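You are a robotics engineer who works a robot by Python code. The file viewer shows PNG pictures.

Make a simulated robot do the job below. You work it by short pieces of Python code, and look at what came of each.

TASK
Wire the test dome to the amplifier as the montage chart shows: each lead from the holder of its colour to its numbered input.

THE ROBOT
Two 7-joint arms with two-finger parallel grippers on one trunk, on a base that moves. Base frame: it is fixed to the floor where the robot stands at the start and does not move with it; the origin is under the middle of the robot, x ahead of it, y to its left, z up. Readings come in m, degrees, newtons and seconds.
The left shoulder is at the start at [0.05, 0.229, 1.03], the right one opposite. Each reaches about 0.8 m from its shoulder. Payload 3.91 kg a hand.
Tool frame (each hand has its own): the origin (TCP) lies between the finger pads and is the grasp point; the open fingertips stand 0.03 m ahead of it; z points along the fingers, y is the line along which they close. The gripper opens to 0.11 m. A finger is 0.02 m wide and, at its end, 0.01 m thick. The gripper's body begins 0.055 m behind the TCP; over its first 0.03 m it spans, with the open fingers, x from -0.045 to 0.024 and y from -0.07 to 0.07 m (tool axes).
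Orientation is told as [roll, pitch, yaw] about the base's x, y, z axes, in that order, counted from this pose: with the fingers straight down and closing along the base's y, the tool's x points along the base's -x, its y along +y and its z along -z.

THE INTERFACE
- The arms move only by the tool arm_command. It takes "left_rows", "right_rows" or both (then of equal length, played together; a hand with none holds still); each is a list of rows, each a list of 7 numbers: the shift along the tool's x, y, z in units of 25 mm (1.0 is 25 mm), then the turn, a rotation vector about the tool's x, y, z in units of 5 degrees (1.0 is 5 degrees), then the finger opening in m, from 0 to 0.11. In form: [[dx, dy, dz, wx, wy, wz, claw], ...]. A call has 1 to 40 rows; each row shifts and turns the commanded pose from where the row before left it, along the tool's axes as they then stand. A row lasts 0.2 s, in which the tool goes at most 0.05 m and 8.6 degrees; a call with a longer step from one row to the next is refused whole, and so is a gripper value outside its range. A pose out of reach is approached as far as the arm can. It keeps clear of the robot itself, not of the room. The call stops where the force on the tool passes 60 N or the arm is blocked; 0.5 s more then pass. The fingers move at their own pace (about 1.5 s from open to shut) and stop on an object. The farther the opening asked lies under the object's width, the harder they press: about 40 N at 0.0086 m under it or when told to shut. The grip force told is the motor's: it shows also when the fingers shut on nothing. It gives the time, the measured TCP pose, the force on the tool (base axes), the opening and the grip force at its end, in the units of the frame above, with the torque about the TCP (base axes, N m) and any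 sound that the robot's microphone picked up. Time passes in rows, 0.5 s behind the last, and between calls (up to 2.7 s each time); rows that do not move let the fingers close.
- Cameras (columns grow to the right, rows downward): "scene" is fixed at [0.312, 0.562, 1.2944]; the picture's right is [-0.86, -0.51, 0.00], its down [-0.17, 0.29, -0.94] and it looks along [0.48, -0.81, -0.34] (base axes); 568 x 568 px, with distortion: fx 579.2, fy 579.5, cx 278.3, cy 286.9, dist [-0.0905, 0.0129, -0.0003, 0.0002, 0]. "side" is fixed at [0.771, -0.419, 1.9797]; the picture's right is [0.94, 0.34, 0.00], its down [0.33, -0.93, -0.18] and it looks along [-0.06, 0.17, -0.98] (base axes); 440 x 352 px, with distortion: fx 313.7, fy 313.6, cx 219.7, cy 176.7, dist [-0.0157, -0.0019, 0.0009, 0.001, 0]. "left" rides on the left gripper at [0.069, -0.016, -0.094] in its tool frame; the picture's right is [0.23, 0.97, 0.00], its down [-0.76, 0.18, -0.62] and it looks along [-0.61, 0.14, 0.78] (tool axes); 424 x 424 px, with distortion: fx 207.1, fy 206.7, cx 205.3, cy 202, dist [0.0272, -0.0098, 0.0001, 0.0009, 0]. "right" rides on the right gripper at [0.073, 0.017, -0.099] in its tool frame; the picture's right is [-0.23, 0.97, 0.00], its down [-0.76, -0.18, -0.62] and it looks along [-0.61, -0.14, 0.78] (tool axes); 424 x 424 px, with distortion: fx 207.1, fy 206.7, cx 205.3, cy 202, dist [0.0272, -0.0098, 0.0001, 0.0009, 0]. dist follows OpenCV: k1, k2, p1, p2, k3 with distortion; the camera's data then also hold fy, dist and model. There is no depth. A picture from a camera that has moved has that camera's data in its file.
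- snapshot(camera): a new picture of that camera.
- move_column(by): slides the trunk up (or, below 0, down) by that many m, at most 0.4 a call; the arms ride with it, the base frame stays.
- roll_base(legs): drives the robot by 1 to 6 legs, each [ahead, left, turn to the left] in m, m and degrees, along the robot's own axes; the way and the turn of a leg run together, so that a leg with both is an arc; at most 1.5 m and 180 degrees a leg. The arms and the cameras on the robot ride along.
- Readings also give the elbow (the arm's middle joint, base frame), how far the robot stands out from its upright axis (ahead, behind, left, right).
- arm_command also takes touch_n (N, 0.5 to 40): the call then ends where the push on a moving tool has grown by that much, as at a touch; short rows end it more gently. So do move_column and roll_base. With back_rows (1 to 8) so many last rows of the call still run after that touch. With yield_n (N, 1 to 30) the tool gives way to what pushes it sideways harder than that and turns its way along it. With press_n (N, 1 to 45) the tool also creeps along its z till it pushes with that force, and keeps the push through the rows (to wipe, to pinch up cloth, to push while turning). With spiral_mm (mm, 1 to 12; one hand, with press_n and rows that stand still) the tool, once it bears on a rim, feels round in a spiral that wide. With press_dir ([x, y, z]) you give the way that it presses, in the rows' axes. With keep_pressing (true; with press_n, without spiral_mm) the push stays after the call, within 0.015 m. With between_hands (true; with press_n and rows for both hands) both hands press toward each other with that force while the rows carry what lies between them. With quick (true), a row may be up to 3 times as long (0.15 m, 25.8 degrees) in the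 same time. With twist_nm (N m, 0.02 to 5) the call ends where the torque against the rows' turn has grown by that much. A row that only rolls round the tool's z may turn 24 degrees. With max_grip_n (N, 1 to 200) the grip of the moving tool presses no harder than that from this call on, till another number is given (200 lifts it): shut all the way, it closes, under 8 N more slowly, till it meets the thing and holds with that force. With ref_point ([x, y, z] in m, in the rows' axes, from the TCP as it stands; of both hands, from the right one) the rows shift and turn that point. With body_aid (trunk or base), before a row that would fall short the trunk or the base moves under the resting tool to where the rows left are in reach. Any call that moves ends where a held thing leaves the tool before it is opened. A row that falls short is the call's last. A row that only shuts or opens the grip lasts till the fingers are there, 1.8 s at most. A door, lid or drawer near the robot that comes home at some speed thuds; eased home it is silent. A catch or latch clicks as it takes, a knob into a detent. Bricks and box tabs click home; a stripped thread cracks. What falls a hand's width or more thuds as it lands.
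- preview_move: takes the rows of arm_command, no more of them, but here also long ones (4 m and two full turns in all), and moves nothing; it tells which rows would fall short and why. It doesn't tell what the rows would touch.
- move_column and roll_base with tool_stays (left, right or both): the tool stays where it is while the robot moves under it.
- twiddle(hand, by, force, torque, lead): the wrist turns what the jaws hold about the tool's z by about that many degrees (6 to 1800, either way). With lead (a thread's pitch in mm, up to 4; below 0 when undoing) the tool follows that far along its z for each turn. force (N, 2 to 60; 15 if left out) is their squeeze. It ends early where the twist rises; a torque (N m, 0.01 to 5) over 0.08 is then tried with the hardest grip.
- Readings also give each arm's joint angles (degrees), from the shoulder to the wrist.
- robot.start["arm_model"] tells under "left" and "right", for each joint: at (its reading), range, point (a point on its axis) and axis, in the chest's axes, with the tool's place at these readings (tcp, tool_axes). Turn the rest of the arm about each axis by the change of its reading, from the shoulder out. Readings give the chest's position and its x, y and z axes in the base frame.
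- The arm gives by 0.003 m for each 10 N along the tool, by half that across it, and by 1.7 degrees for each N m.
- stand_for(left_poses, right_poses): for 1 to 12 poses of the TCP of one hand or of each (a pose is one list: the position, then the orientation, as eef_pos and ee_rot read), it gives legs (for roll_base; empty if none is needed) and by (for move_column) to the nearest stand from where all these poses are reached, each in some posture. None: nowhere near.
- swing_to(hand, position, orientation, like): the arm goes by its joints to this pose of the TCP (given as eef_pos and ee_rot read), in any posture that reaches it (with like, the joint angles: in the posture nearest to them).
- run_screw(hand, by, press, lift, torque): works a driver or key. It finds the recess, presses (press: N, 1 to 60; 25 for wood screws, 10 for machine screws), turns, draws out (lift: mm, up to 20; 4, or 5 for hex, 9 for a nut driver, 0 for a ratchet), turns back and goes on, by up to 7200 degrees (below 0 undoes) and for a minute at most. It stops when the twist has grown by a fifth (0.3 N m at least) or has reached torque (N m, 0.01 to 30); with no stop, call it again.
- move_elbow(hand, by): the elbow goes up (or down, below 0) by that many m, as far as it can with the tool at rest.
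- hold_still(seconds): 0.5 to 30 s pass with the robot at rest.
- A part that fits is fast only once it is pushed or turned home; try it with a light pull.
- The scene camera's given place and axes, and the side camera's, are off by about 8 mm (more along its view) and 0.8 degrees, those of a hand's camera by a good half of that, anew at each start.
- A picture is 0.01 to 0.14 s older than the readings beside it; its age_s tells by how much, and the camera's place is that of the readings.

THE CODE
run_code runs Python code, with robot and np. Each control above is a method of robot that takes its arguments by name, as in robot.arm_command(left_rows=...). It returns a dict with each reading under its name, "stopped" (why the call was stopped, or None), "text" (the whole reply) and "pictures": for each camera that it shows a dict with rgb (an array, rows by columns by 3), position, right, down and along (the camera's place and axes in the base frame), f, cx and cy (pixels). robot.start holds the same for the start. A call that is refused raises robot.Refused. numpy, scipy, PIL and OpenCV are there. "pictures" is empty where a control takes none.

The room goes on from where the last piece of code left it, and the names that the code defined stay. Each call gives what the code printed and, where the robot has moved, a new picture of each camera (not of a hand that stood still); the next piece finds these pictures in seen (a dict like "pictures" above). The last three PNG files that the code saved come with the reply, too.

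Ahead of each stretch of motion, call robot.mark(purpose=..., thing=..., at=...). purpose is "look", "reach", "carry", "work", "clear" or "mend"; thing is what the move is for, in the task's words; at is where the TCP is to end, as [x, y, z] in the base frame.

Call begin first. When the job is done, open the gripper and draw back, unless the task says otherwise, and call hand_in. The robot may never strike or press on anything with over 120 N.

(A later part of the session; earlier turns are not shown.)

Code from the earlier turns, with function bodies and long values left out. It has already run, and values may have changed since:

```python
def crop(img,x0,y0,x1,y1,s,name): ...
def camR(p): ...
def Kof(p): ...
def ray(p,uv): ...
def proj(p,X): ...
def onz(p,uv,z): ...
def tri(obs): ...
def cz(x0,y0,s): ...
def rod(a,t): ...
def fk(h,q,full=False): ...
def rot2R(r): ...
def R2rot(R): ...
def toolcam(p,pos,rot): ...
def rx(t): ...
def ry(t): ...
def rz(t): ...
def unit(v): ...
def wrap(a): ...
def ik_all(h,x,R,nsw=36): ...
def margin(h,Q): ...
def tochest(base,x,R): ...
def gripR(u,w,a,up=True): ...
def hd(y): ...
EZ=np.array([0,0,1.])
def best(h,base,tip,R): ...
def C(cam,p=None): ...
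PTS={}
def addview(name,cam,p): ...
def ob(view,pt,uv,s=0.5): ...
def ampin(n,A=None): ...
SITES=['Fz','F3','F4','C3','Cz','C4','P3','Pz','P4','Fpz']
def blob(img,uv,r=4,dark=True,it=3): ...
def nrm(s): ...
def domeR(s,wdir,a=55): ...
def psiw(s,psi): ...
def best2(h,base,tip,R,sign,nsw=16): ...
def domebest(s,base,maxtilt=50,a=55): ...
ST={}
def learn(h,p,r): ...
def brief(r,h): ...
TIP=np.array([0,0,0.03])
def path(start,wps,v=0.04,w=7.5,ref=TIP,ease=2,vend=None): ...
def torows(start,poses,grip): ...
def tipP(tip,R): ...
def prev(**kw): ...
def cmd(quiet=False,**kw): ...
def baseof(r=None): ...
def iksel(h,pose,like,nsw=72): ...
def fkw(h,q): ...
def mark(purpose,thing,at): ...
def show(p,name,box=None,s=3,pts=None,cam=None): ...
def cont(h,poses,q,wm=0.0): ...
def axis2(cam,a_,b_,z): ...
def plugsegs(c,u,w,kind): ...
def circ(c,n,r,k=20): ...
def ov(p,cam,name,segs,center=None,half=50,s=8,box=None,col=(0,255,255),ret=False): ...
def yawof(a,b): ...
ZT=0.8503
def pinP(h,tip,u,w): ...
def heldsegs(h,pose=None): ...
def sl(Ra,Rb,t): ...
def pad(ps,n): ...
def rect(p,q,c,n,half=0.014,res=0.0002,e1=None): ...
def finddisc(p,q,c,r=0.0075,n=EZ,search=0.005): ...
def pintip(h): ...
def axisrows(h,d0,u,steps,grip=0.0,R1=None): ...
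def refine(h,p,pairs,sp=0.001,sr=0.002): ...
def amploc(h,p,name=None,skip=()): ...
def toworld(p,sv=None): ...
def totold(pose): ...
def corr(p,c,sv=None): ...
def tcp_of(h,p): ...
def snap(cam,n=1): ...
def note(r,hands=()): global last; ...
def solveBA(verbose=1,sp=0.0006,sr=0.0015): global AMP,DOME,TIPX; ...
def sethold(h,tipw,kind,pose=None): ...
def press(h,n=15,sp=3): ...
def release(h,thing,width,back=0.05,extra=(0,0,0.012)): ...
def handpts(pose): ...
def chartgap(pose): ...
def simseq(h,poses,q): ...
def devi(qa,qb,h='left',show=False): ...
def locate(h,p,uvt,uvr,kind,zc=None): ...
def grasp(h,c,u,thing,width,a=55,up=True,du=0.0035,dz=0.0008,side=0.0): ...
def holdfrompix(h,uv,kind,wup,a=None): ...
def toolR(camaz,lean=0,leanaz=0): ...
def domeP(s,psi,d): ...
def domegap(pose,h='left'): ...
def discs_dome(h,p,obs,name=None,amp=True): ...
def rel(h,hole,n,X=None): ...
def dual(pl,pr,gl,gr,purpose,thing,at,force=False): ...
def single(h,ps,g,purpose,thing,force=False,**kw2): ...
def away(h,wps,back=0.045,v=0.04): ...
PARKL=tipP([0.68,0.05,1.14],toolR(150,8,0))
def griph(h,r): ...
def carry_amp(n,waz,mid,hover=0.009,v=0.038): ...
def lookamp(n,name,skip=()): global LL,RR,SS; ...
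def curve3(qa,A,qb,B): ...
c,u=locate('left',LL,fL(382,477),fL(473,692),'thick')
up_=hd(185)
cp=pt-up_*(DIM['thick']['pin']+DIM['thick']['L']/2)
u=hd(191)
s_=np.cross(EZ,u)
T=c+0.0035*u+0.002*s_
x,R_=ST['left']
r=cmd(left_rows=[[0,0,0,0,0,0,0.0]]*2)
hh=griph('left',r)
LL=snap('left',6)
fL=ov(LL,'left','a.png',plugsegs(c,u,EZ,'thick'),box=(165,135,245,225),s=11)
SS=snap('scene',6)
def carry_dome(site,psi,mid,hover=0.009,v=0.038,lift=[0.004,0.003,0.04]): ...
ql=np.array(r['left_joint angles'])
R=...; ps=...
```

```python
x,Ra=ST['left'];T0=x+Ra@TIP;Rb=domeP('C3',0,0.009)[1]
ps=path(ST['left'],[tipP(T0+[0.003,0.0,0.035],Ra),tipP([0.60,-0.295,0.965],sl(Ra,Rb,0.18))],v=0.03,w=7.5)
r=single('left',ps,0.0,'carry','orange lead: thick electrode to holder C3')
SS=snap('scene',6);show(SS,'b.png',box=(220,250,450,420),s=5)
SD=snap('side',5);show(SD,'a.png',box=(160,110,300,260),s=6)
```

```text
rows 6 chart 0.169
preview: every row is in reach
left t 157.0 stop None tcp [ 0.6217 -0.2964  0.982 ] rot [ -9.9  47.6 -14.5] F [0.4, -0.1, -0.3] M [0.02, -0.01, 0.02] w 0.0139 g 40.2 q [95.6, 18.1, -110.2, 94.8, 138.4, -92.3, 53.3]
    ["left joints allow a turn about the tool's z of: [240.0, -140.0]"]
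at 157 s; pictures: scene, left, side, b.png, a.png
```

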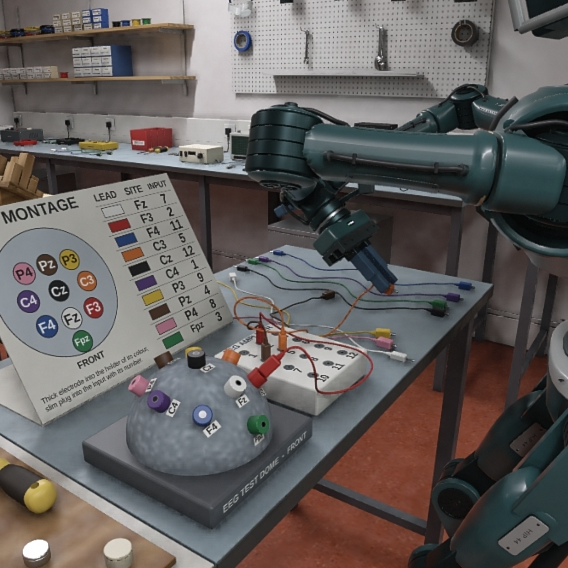

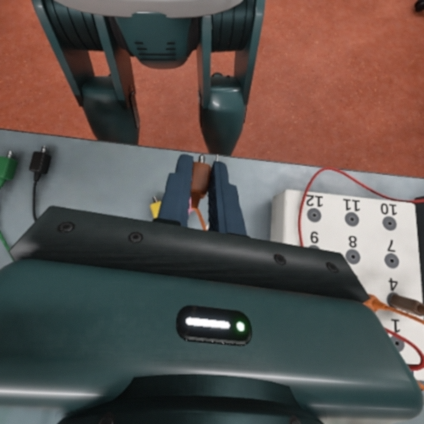

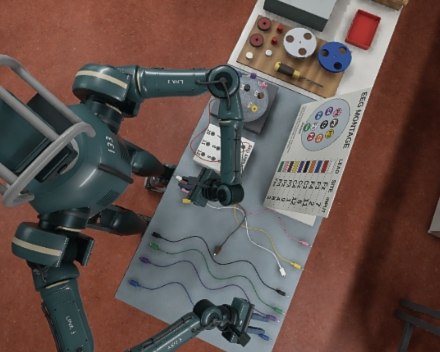

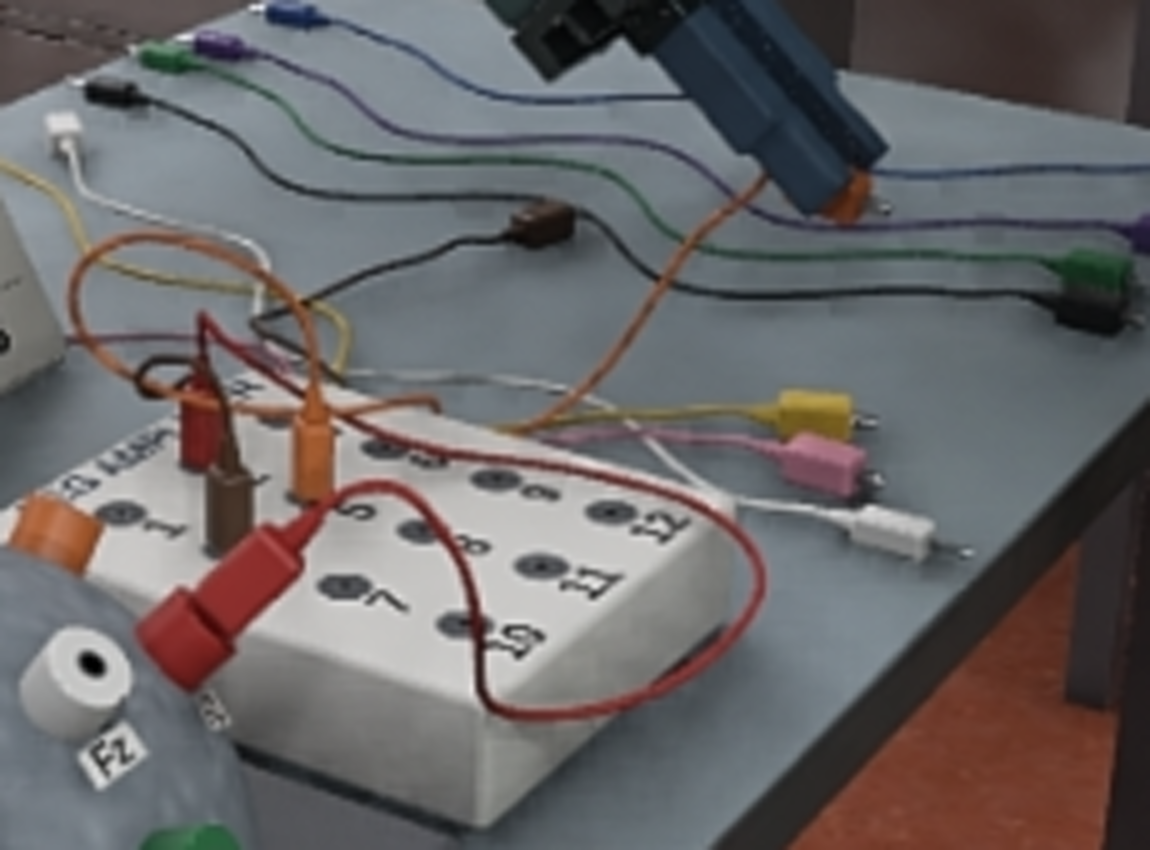

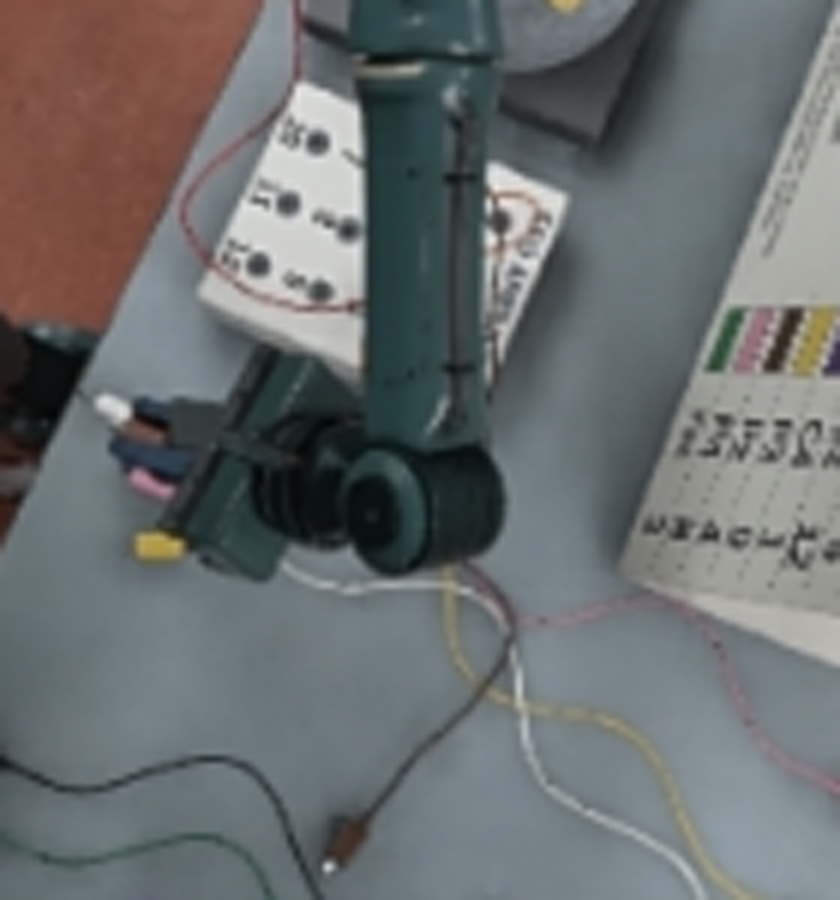

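```python
cpk=PTS['pinkF'].copy();print(cpk)
RR=snap('right',5)
qr=np.array(r['right_joint angles'])
for yw in (-5,5,10,15,20):
    R=gripR(hd(yw),EZ,55)
    T=cpk+0.0035*hd(yw);T[2]=ZT+0.009
    print(yw,round(chartgap(tipP(T,R)),3),round(chartgap(tipP(T-0.013*hd(yw)+[0,0,0.03],R)),3),simseq('right',[tipP(T,R)],qr))
fR=ov(RR,'right','a.png',plugsegs(cpk,hd(-5),EZ,'slim'),box=(0,140,140,290),s=7)
```

```text
[ 1.0662 -0.339   0.8563]
Traceback (most recent call last):
  File "code84", line 7, in <module>
    print(yw,round(chartgap(tipP(T,R)),3),round(chartgap(tipP(T-0.013*hd(yw)+[0,0,0.03],R)),3),simseq('right',[tipP(T,R)],qr))
                                                                                               ~~~~~~^^^^^^^^^^^^^^^^^^^^^^^^
  File "code46", line 8, in simseq
    Q=np.array(qq);return round(margin(h,Q).min()),Q[-1].round(),round(np.abs(np.diff(Q,axis=0)).max())
                                                                       ~~~~~~~~~~~~~~~~~~~~~~~~~~~~~^^
ValueError: zero-size array to reduction operation maximum which has no identity
at 157 s; pictures: none, as the robot has not moved
```

```python
for yw in (-5,5,10,15,20):
    R=gripR(hd(yw),EZ,55)
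    T=cpk+0.0035*hd(yw);T[2]=ZT+0.009
    print(yw,round(chartgap(tipP(T,R)),3),round(chartgap(tipP(T-0.013*hd(yw)+[0,0,0.03],R)),3),simseq('right',[tipP(T-0.013*hd(yw)+[0,0,0.03],R),tipP(T,R)],qr))
fR=ov(RR,'right','a.png',plugsegs(cpk,hd(-5),EZ,'slim'),box=(0,140,140,290),s=7)
```

```text
-5 0.024 0.006 (14, array([  74.,   -9., -107.,   29.,   33.,  -46.,  -94.]), 14)
5 0.031 0.027 (20, array([  79.,   -3., -119.,   40.,   39.,  -37.,  -92.]), 12)
10 0.037 0.035 (23, array([  80.,   -0., -120.,   43.,   39.,  -32.,  -93.]), 11)
15 0.044 0.042 (25, array([  81.,    2., -121.,   45.,   39.,  -27.,  -96.]), 11)
20 0.053 0.05 (25, array([  81.,    3., -122.,   45.,   40.,  -22., -100.]), 11)
a.png box (0, 140, 140, 290) s 7
at 157 s; pictures: a.png
```

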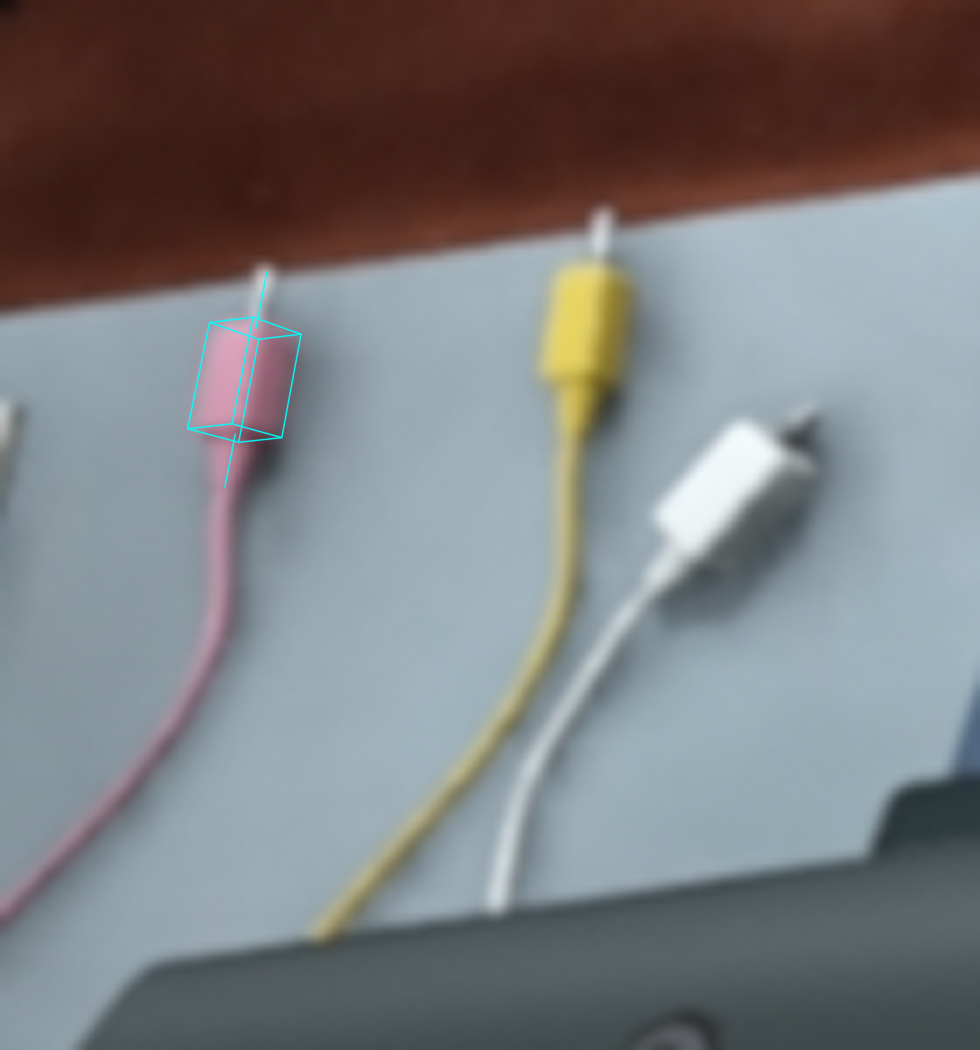

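```python
ps=carry_dome('C3',0,[([0.64,-0.20,1.04],0.45),([0.675,-0.09,1.055],0.85)],lift=None)
r=single('left',ps,0.0,'carry','orange lead: thick electrode to holder C3')
def lookdome(site,half=40):
    global LL,SS
    LL=snap('left',6);SS=snap('scene',6)
    print(rel('left',PTS[site],nrm(site)))
    segs=[]
    for s in SITES: segs+=circ(PTS[s],nrm(s),0.003)
    fL=ov(LL,'left','a.png',segs+heldsegs('left')[-2:],box=(110,40,310,240),s=5)
    fS=ov(SS,'scene','b.png',heldsegs('left')+circ(PTS[site],nrm(site),0.003),center=PTS[site]+0.015*nrm(site),half=half,s=12)
    return fL,fS
fL,fS=lookdome('C3')
SD=snap('side',8);show(SD,'c.png',box=(160,110,320,290),s=6)
```

```text
rows 16 chart 0.203
preview: every row is in reach
left t 160.9 stop None tcp [0.6858 0.0027 1.0076] rot [  0.2   6.9 -93. ] F [0.2, -1.1, 0.2] M [0.03, 0.02, 0.0] w 0.0138 g 39.9 q [108.8, 72.1, -108.7, 117.6, 89.0, -90.7, -53.4]
    ["left joints allow a turn about the tool's z of: [110.0, -220.0]"]
side 0.7 up(w) -0.6 height 6.5, tilt 0.4
a.png box (110, 40, 310, 240) s 5
b.png box (197, 300, 277, 380) s 12
at 161 s; pictures: scene, left, side, a.png, b.png, c.png
```

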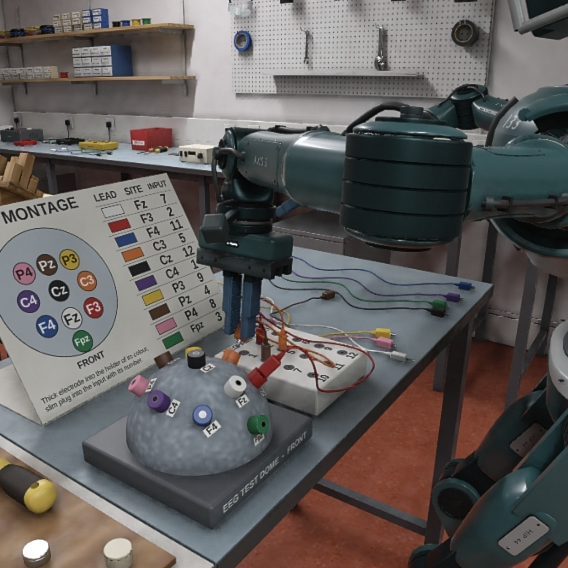

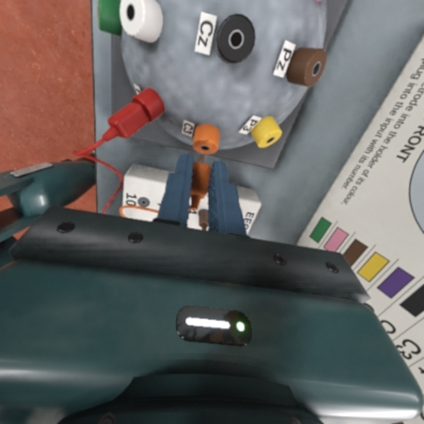

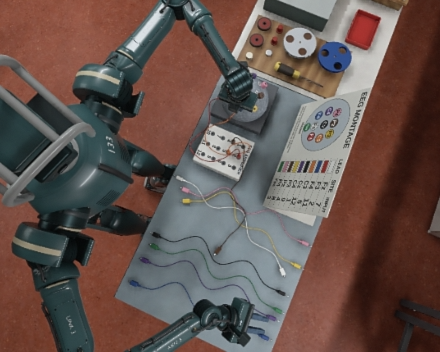

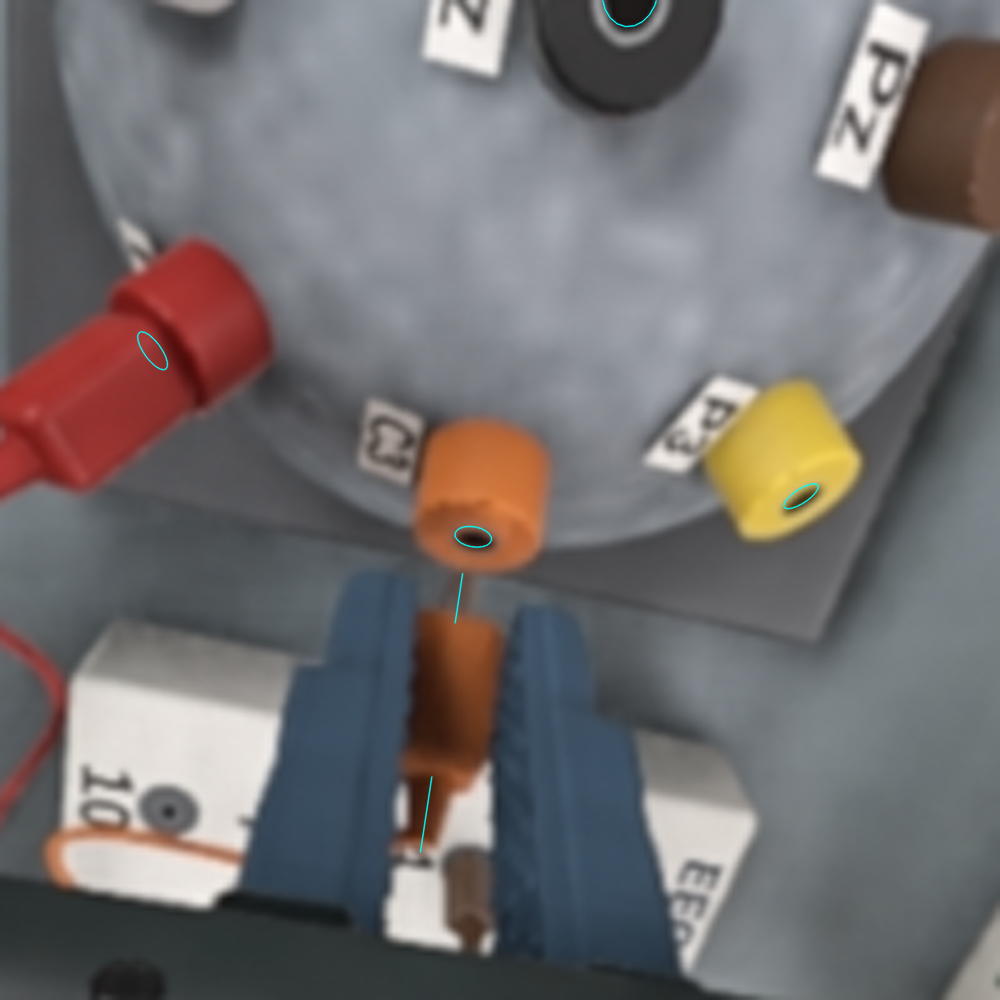

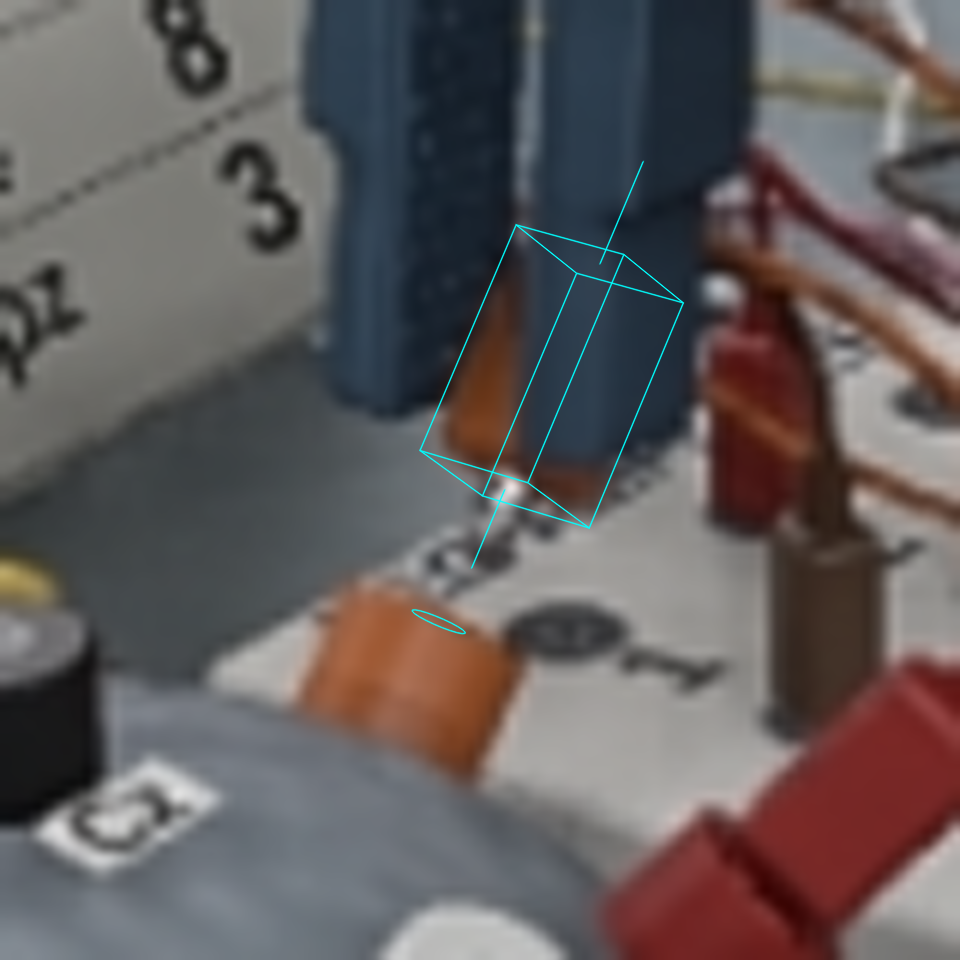

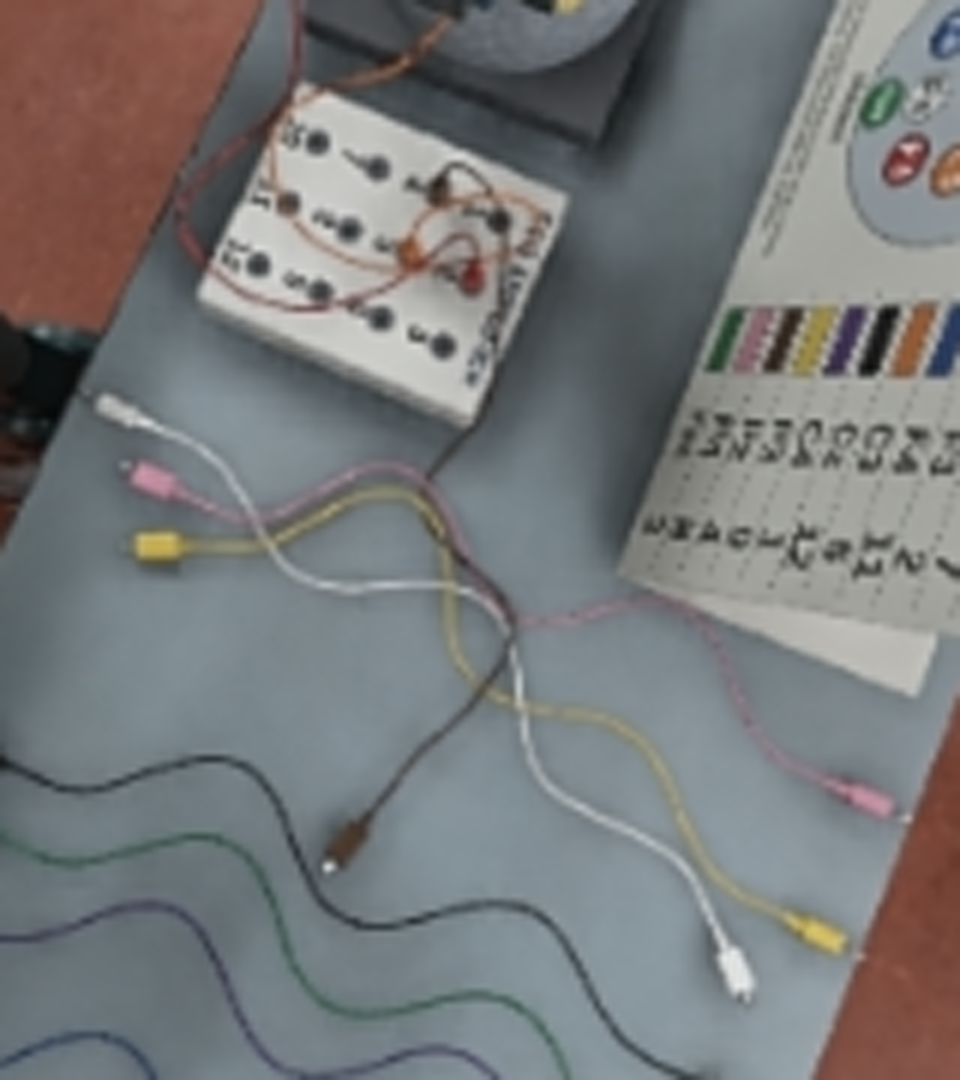

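```python
mark('work','orange lead: thick electrode into holder C3',ST['left'][0]-0.017*nrm('C3'))
r=press('left',15,3)
print(rel('left',PTS['C3'],nrm('C3')))
SS=snap('scene',6);show(SS,'b.png',box=(180,280,400,430),s=5)
```

```text
left t 165.3 stop stopped in row 2 (left hand): it sank and bears again, or is held from two sides; the commanded pose is now the measured one tcp [0.6879 0.0162 0.9951] rot [  0.4   5.1 -93.3] F [-0.7, -4.2, 0.9] M [-0.09, 0.06, 0.01] w 0.014 g 40.1 q [106.8, 74.0, -108.5, 115.5, 88.8, -88.3, -57.1]
    ["left joints allow a turn about the tool's z of: [110.0, -220.0]", 'the left tool went since the first touch: [0.0004, 0.0048, -0.0037]', 'heard: snap', 'stopped in row 2 (left hand): it sank and bears again, or is held from two sides; the commanded pose is now the measured one']
side -0.7 up(w) -0.2 height -11.2, tilt 2.2
at 165 s; pictures: scene, left, side, b.png
```

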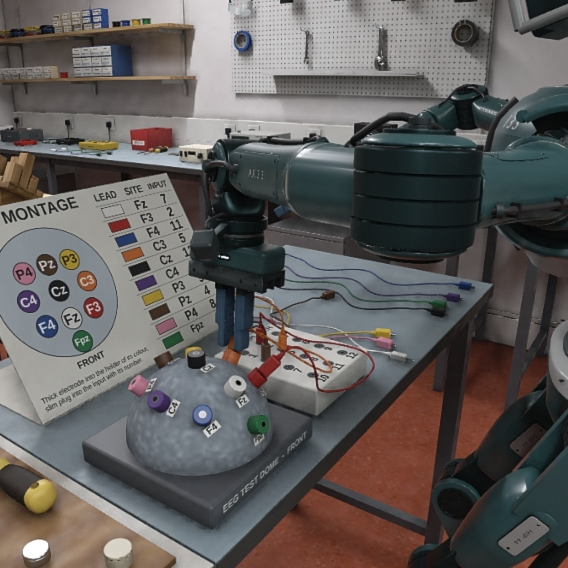

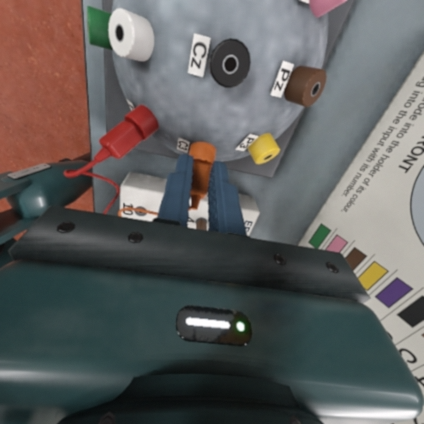

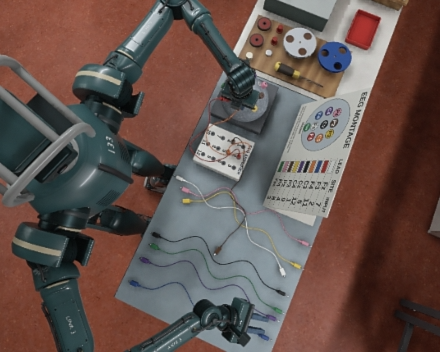

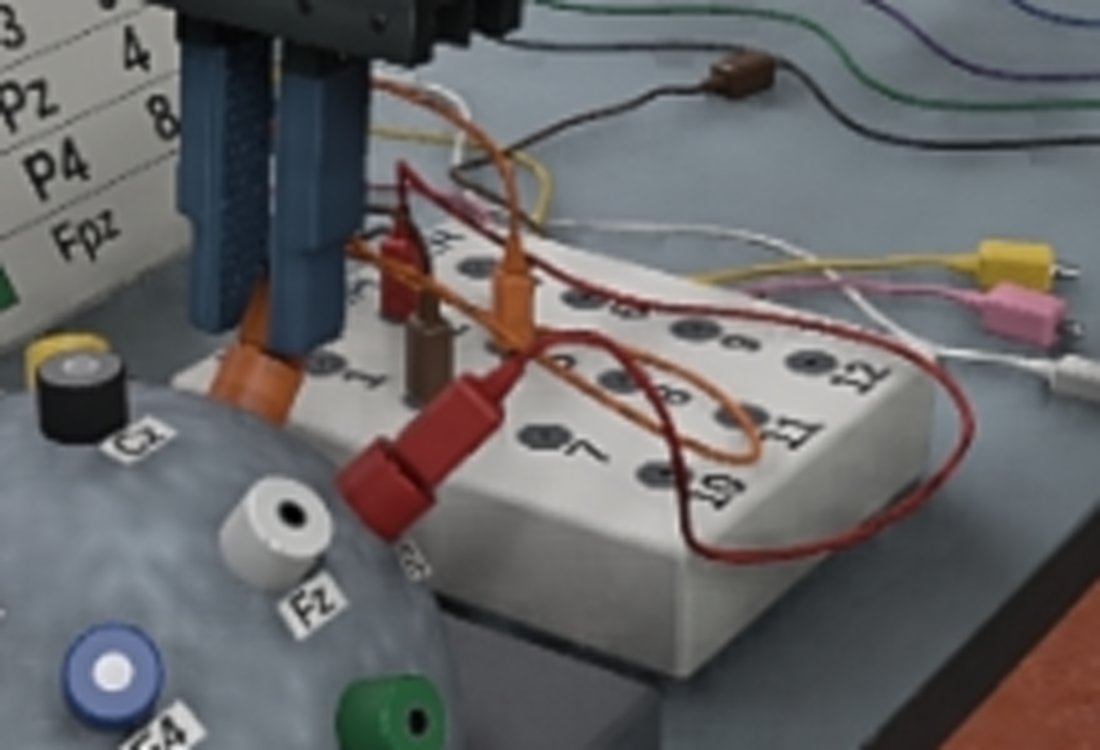

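```python
pl=away('left',[PARKL],back=0.05)
ua=hd(7);Rb=gripR(ua,EZ,55)
pr=path(ST['right'],[tipP([1.025,-0.44,0.945],Rb),tipP(cpk-0.012*ua+[0,0,0.032],Rb)],v=0.04)
r=dual(pl,pr,0.026,0.026,'reach','pink lead: slim plug',pr[-1][0])
RR=snap('right',6)
fR=ov(RR,'right','a.png',plugsegs(cpk,hd(-5),EZ,'slim'),box=(150,110,270,240),s=8)
LL=snap('left',6);show(LL,'b.png',box=(0,0,300,240),s=4)
SS=snap('scene',6);show(SS,'c.png',box=(180,250,420,430),s=5)
```

```text
rows 13 10 hand gap 0.399 chart 0.031
preview: every row is in reach
left t 168.2 stop None tcp [0.6753 0.0487 1.1704] rot [  4.3  -6.5 -30. ] F [-0.2, -1.1, -0.1] M [-0.02, -0.01, 0.03] w 0.0257 g 0.1 q [123.3, 77.4, -94.0, 107.8, 102.2, -108.0, -2.4]
    ["left joints allow a turn about the tool's z of: [170.0, -170.0]", "right joints allow a turn about the tool's z of: [330.0, -100.0]"]
right t 168.2 stop None tcp [ 1.0297 -0.3427  0.9045] rot [  -0.1   55.  -173.1] F [0.2, 0.6, -0.1] M [0.03, 0.01, -0.02] w 0.0255 g 0.0 q [84.3, 2.5, -118.2, 53.1, 37.6, -41.0, -89.4]
    ["left joints allow a turn about the tool's z of: [170.0, -170.0]", "right joints allow a turn about the tool's z of: [330.0, -100.0]"]
a.png box (150, 110, 270, 240) s 8
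at 168 s; pictures: scene, right, left, side, a.png, b.png, c.png
```

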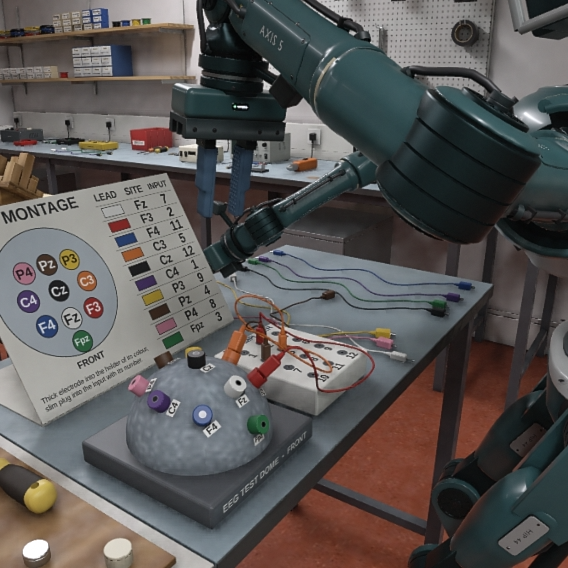

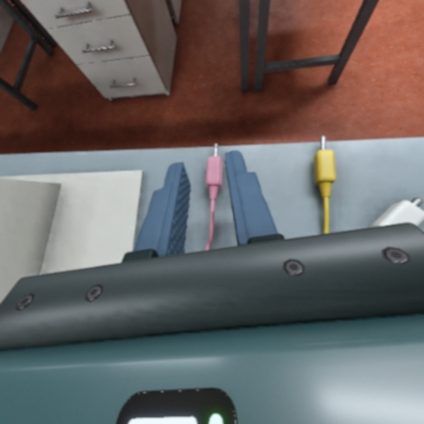

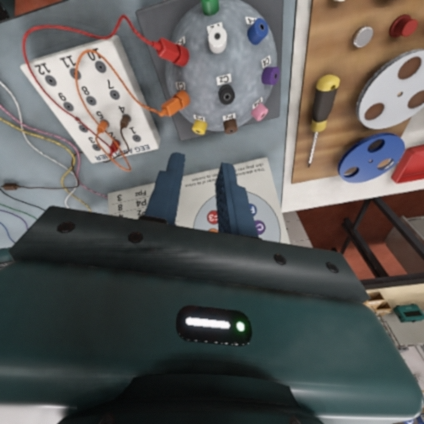

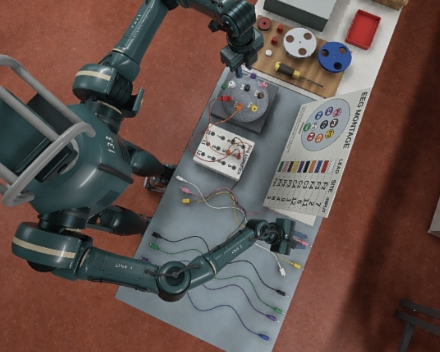

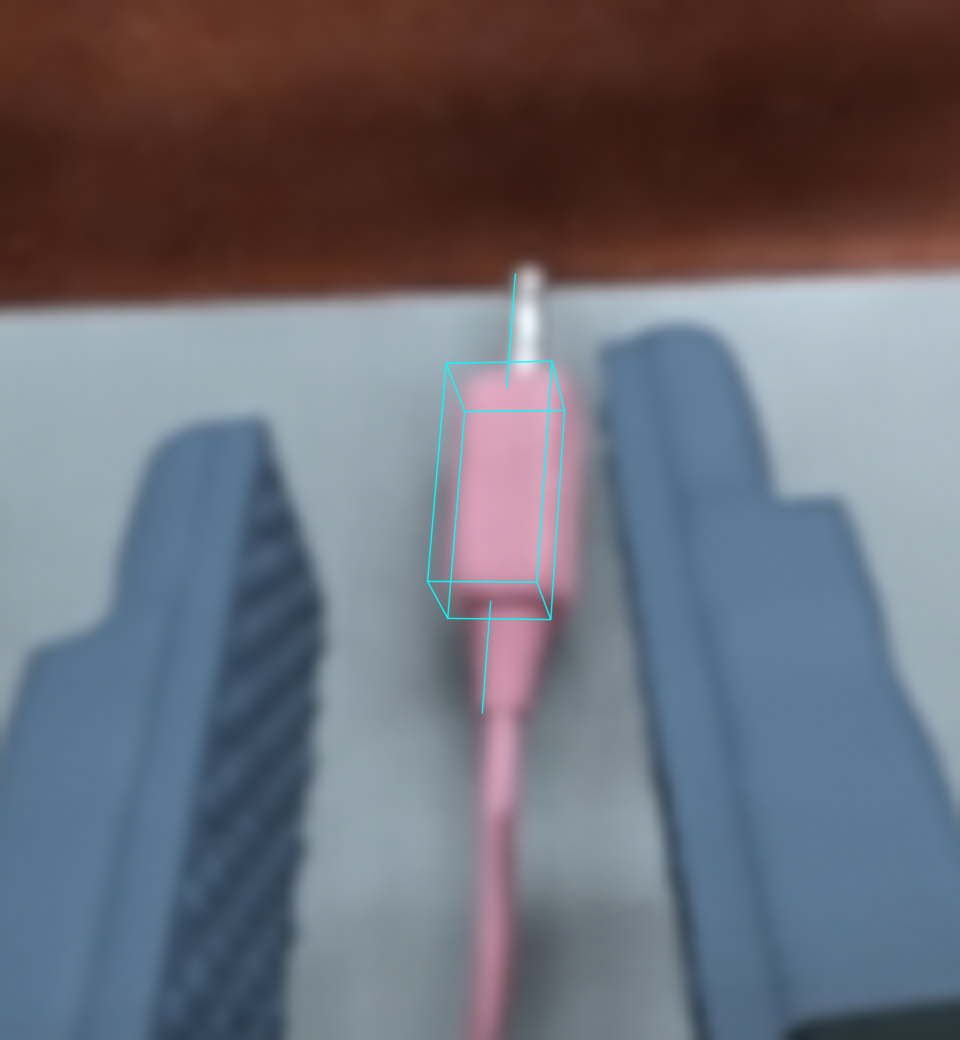

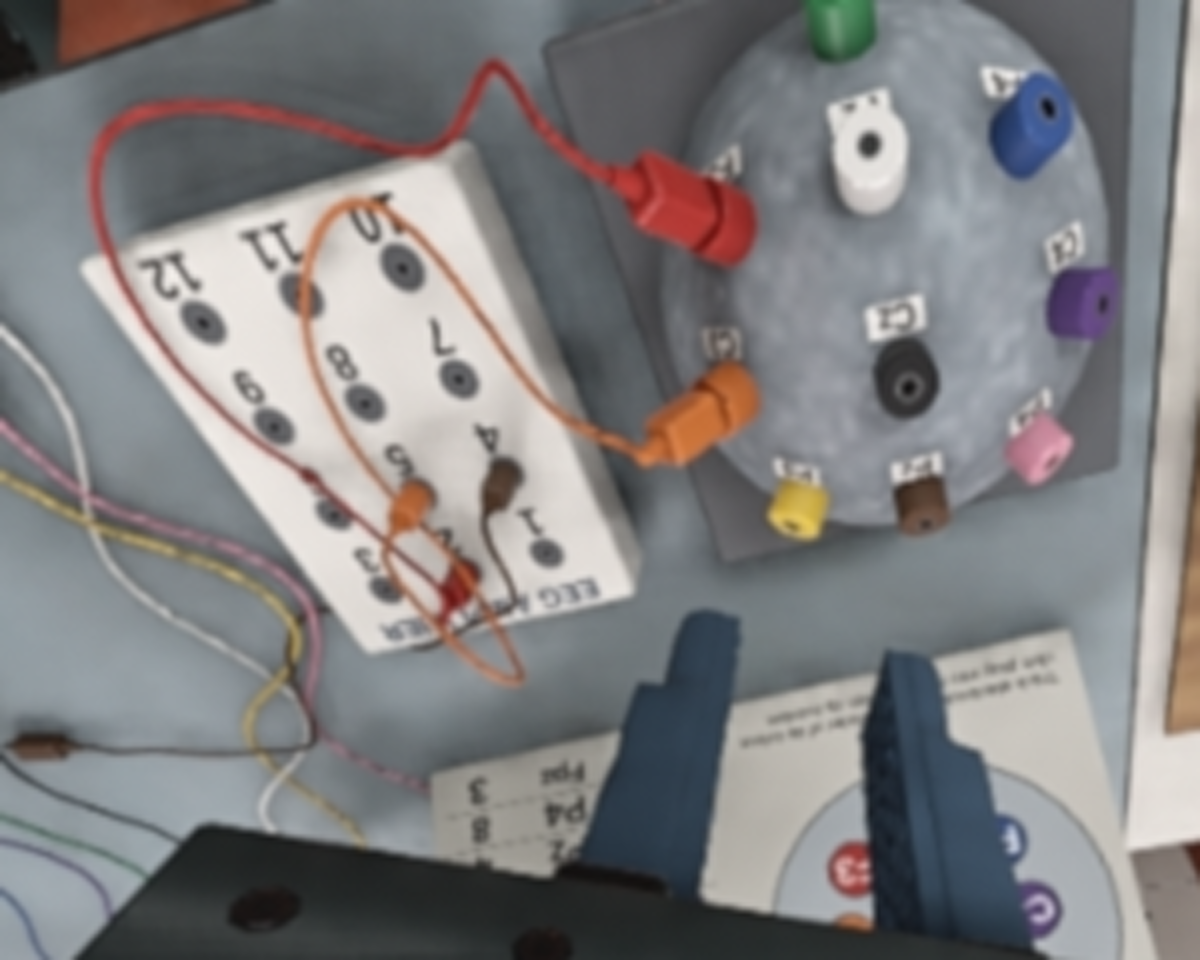

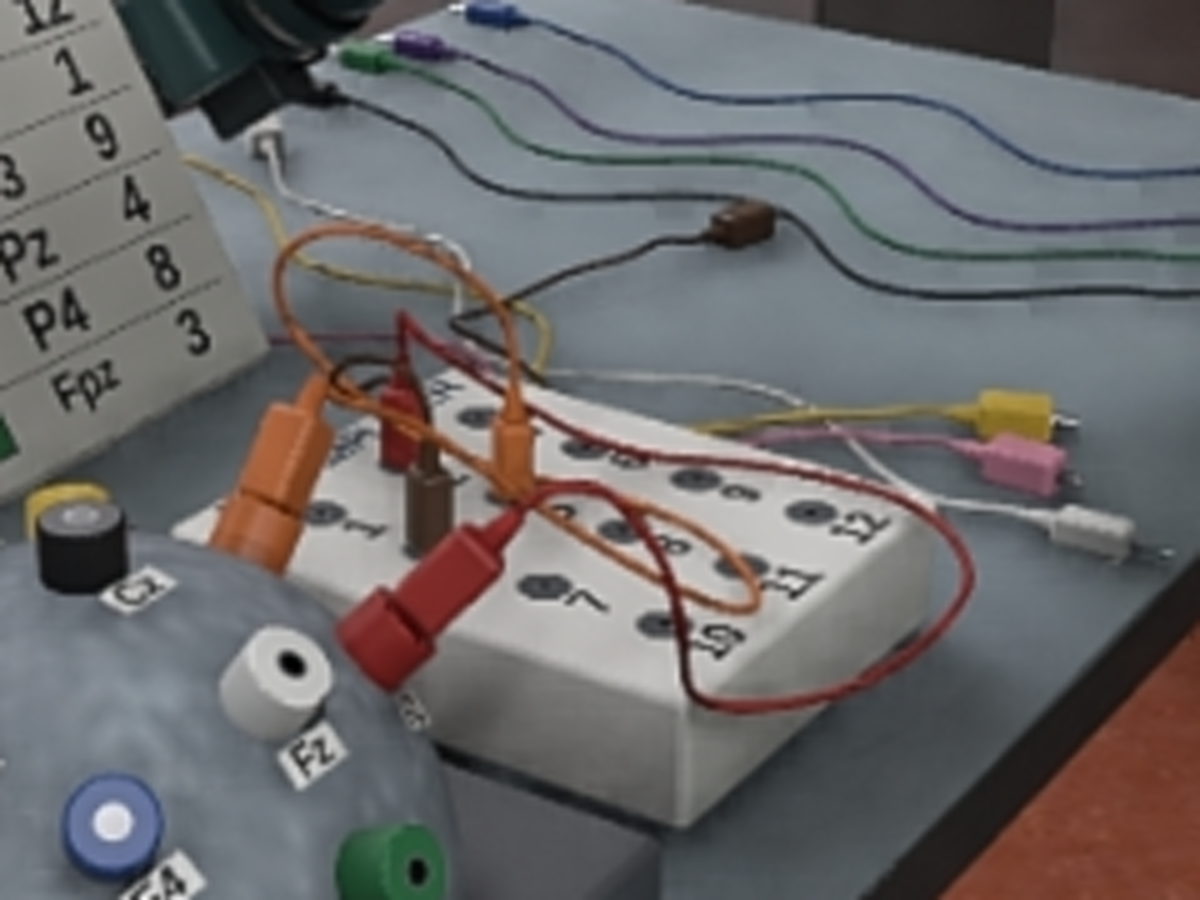

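```python
c,u=locate('right',RR,fR(528,266),fR(503,714),'slim')
r=grasp('right',c,hd(5),'pink lead: slim plug',0.026)
hh=griph('right',r)
RR=snap('right',6)
fR=ov(RR,'right','a.png',plugsegs(c,u,EZ,'slim'),box=(170,125,250,215),s=11)
```

```text
centre [ 1.0667 -0.3407  0.8558] yaw -4.1 length 50.5 of 49.5
right t 170.4 stop None tcp [ 1.0464 -0.3437  0.8778] rot [  -0.1   54.8 -175. ] F [0.1, 0.2, 0.6] M [0.03, 0.02, 0.03] w 0.0107 g 39.3 q [79.1, -2.5, -118.1, 40.1, 39.5, -36.6, -92.9]
    ["right joints allow a turn about the tool's z of: [320.0, -90.0]"]
tip-T [ 0.7 -1.1  1.3]
tip heights 10.2 10.2
a.png box (170, 125, 250, 215) s 11
at 170 s; pictures: scene, right, side, a.png
```

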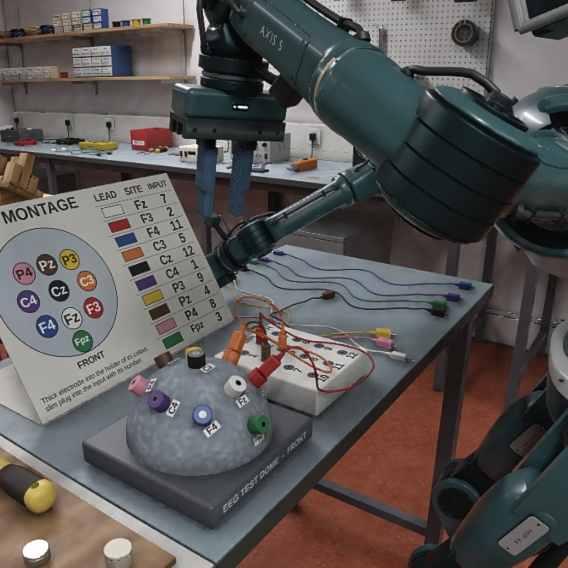

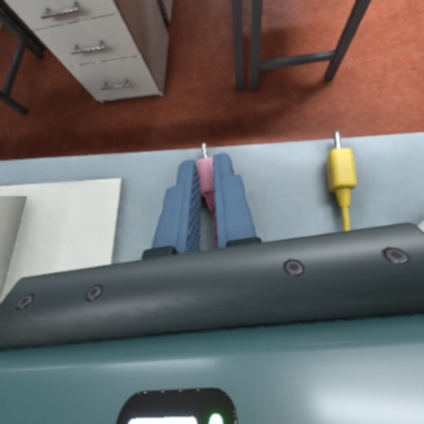

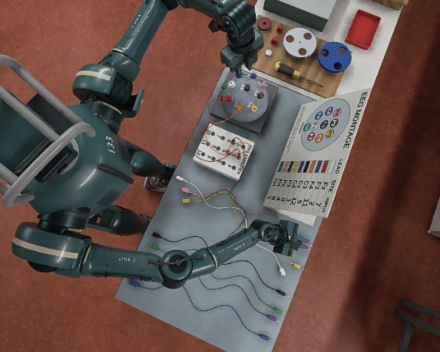

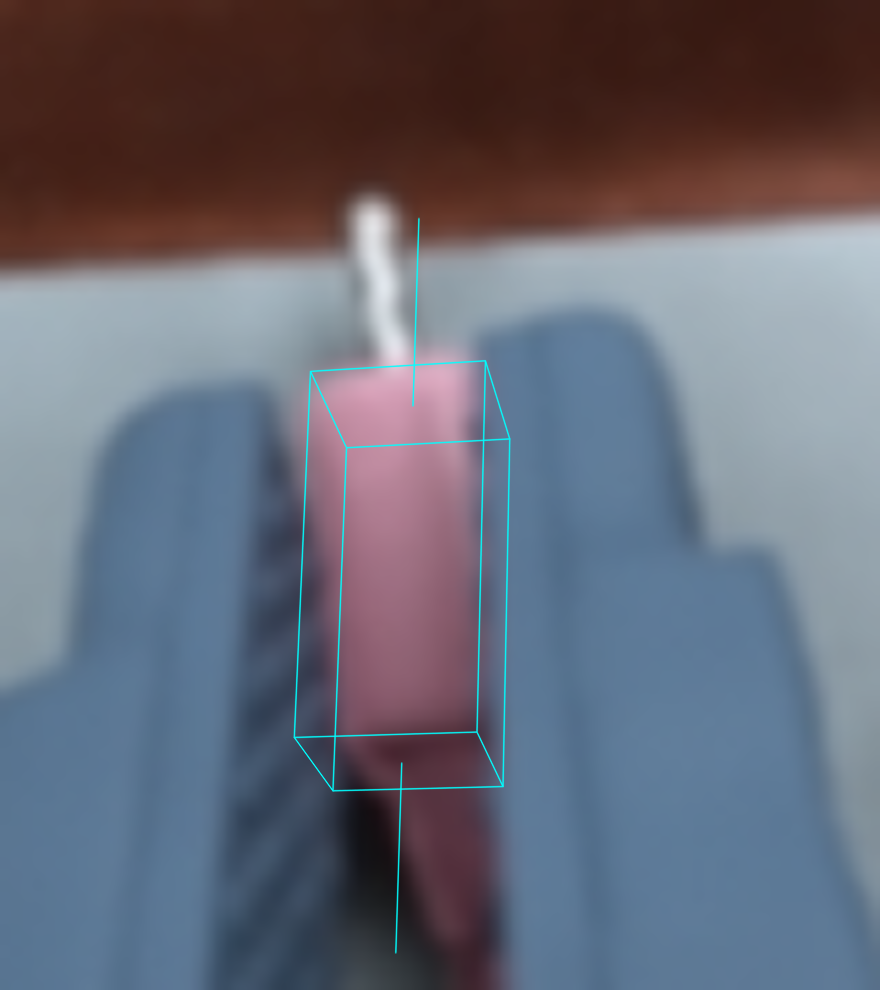

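```python
holdfrompix('right',fR(371,200),'slim',-0.0037)
Pe=pinP('right',ampin(8)+[0,0,0.009],-EZ,hd(-138));x,Ra=ST['right'];T0=x+Ra@TIP;Rb=Pe[1]
wr=[tipP(T0+[-0.016,-0.012,0.04],Ra),tipP([0.93,-0.385,0.99],sl(Ra,Rb,0.22)),tipP([0.81,-0.335,1.045],sl(Ra,Rb,0.55))]
ps=path(ST['right'],wr,v=0.038,w=7.5)
r=single('right',ps,0.0,'carry','pink lead: slim plug to input 8')
LL=snap('left',6);show(LL,'b.png',box=(0,20,200,230),s=5)
SS=snap('scene',6);show(SS,'c.png',box=(180,200,440,420),s=4)
```

```text
hold tip [ 9.9  0.2 50.5] along 22.5 up -3.7 u [ 0.5765 -0.      0.8171]
rows 15 chart 0.033
preview: every row is in reach
right t 173.9 stop None tcp [ 0.7941 -0.3371  1.0692] rot [-33.4   2.8 102.8] F [-0.5, 0.4, 0.2] M [-0.01, -0.02, 0.0] w 0.0108 g 40.2 q [95.9, 18.6, -87.7, 108.8, 63.3, -89.9, -8.9]
    ["right joints allow a turn about the tool's z of: [200.0, -170.0]"]
at 174 s; pictures: scene, right, side, b.png, c.png
```

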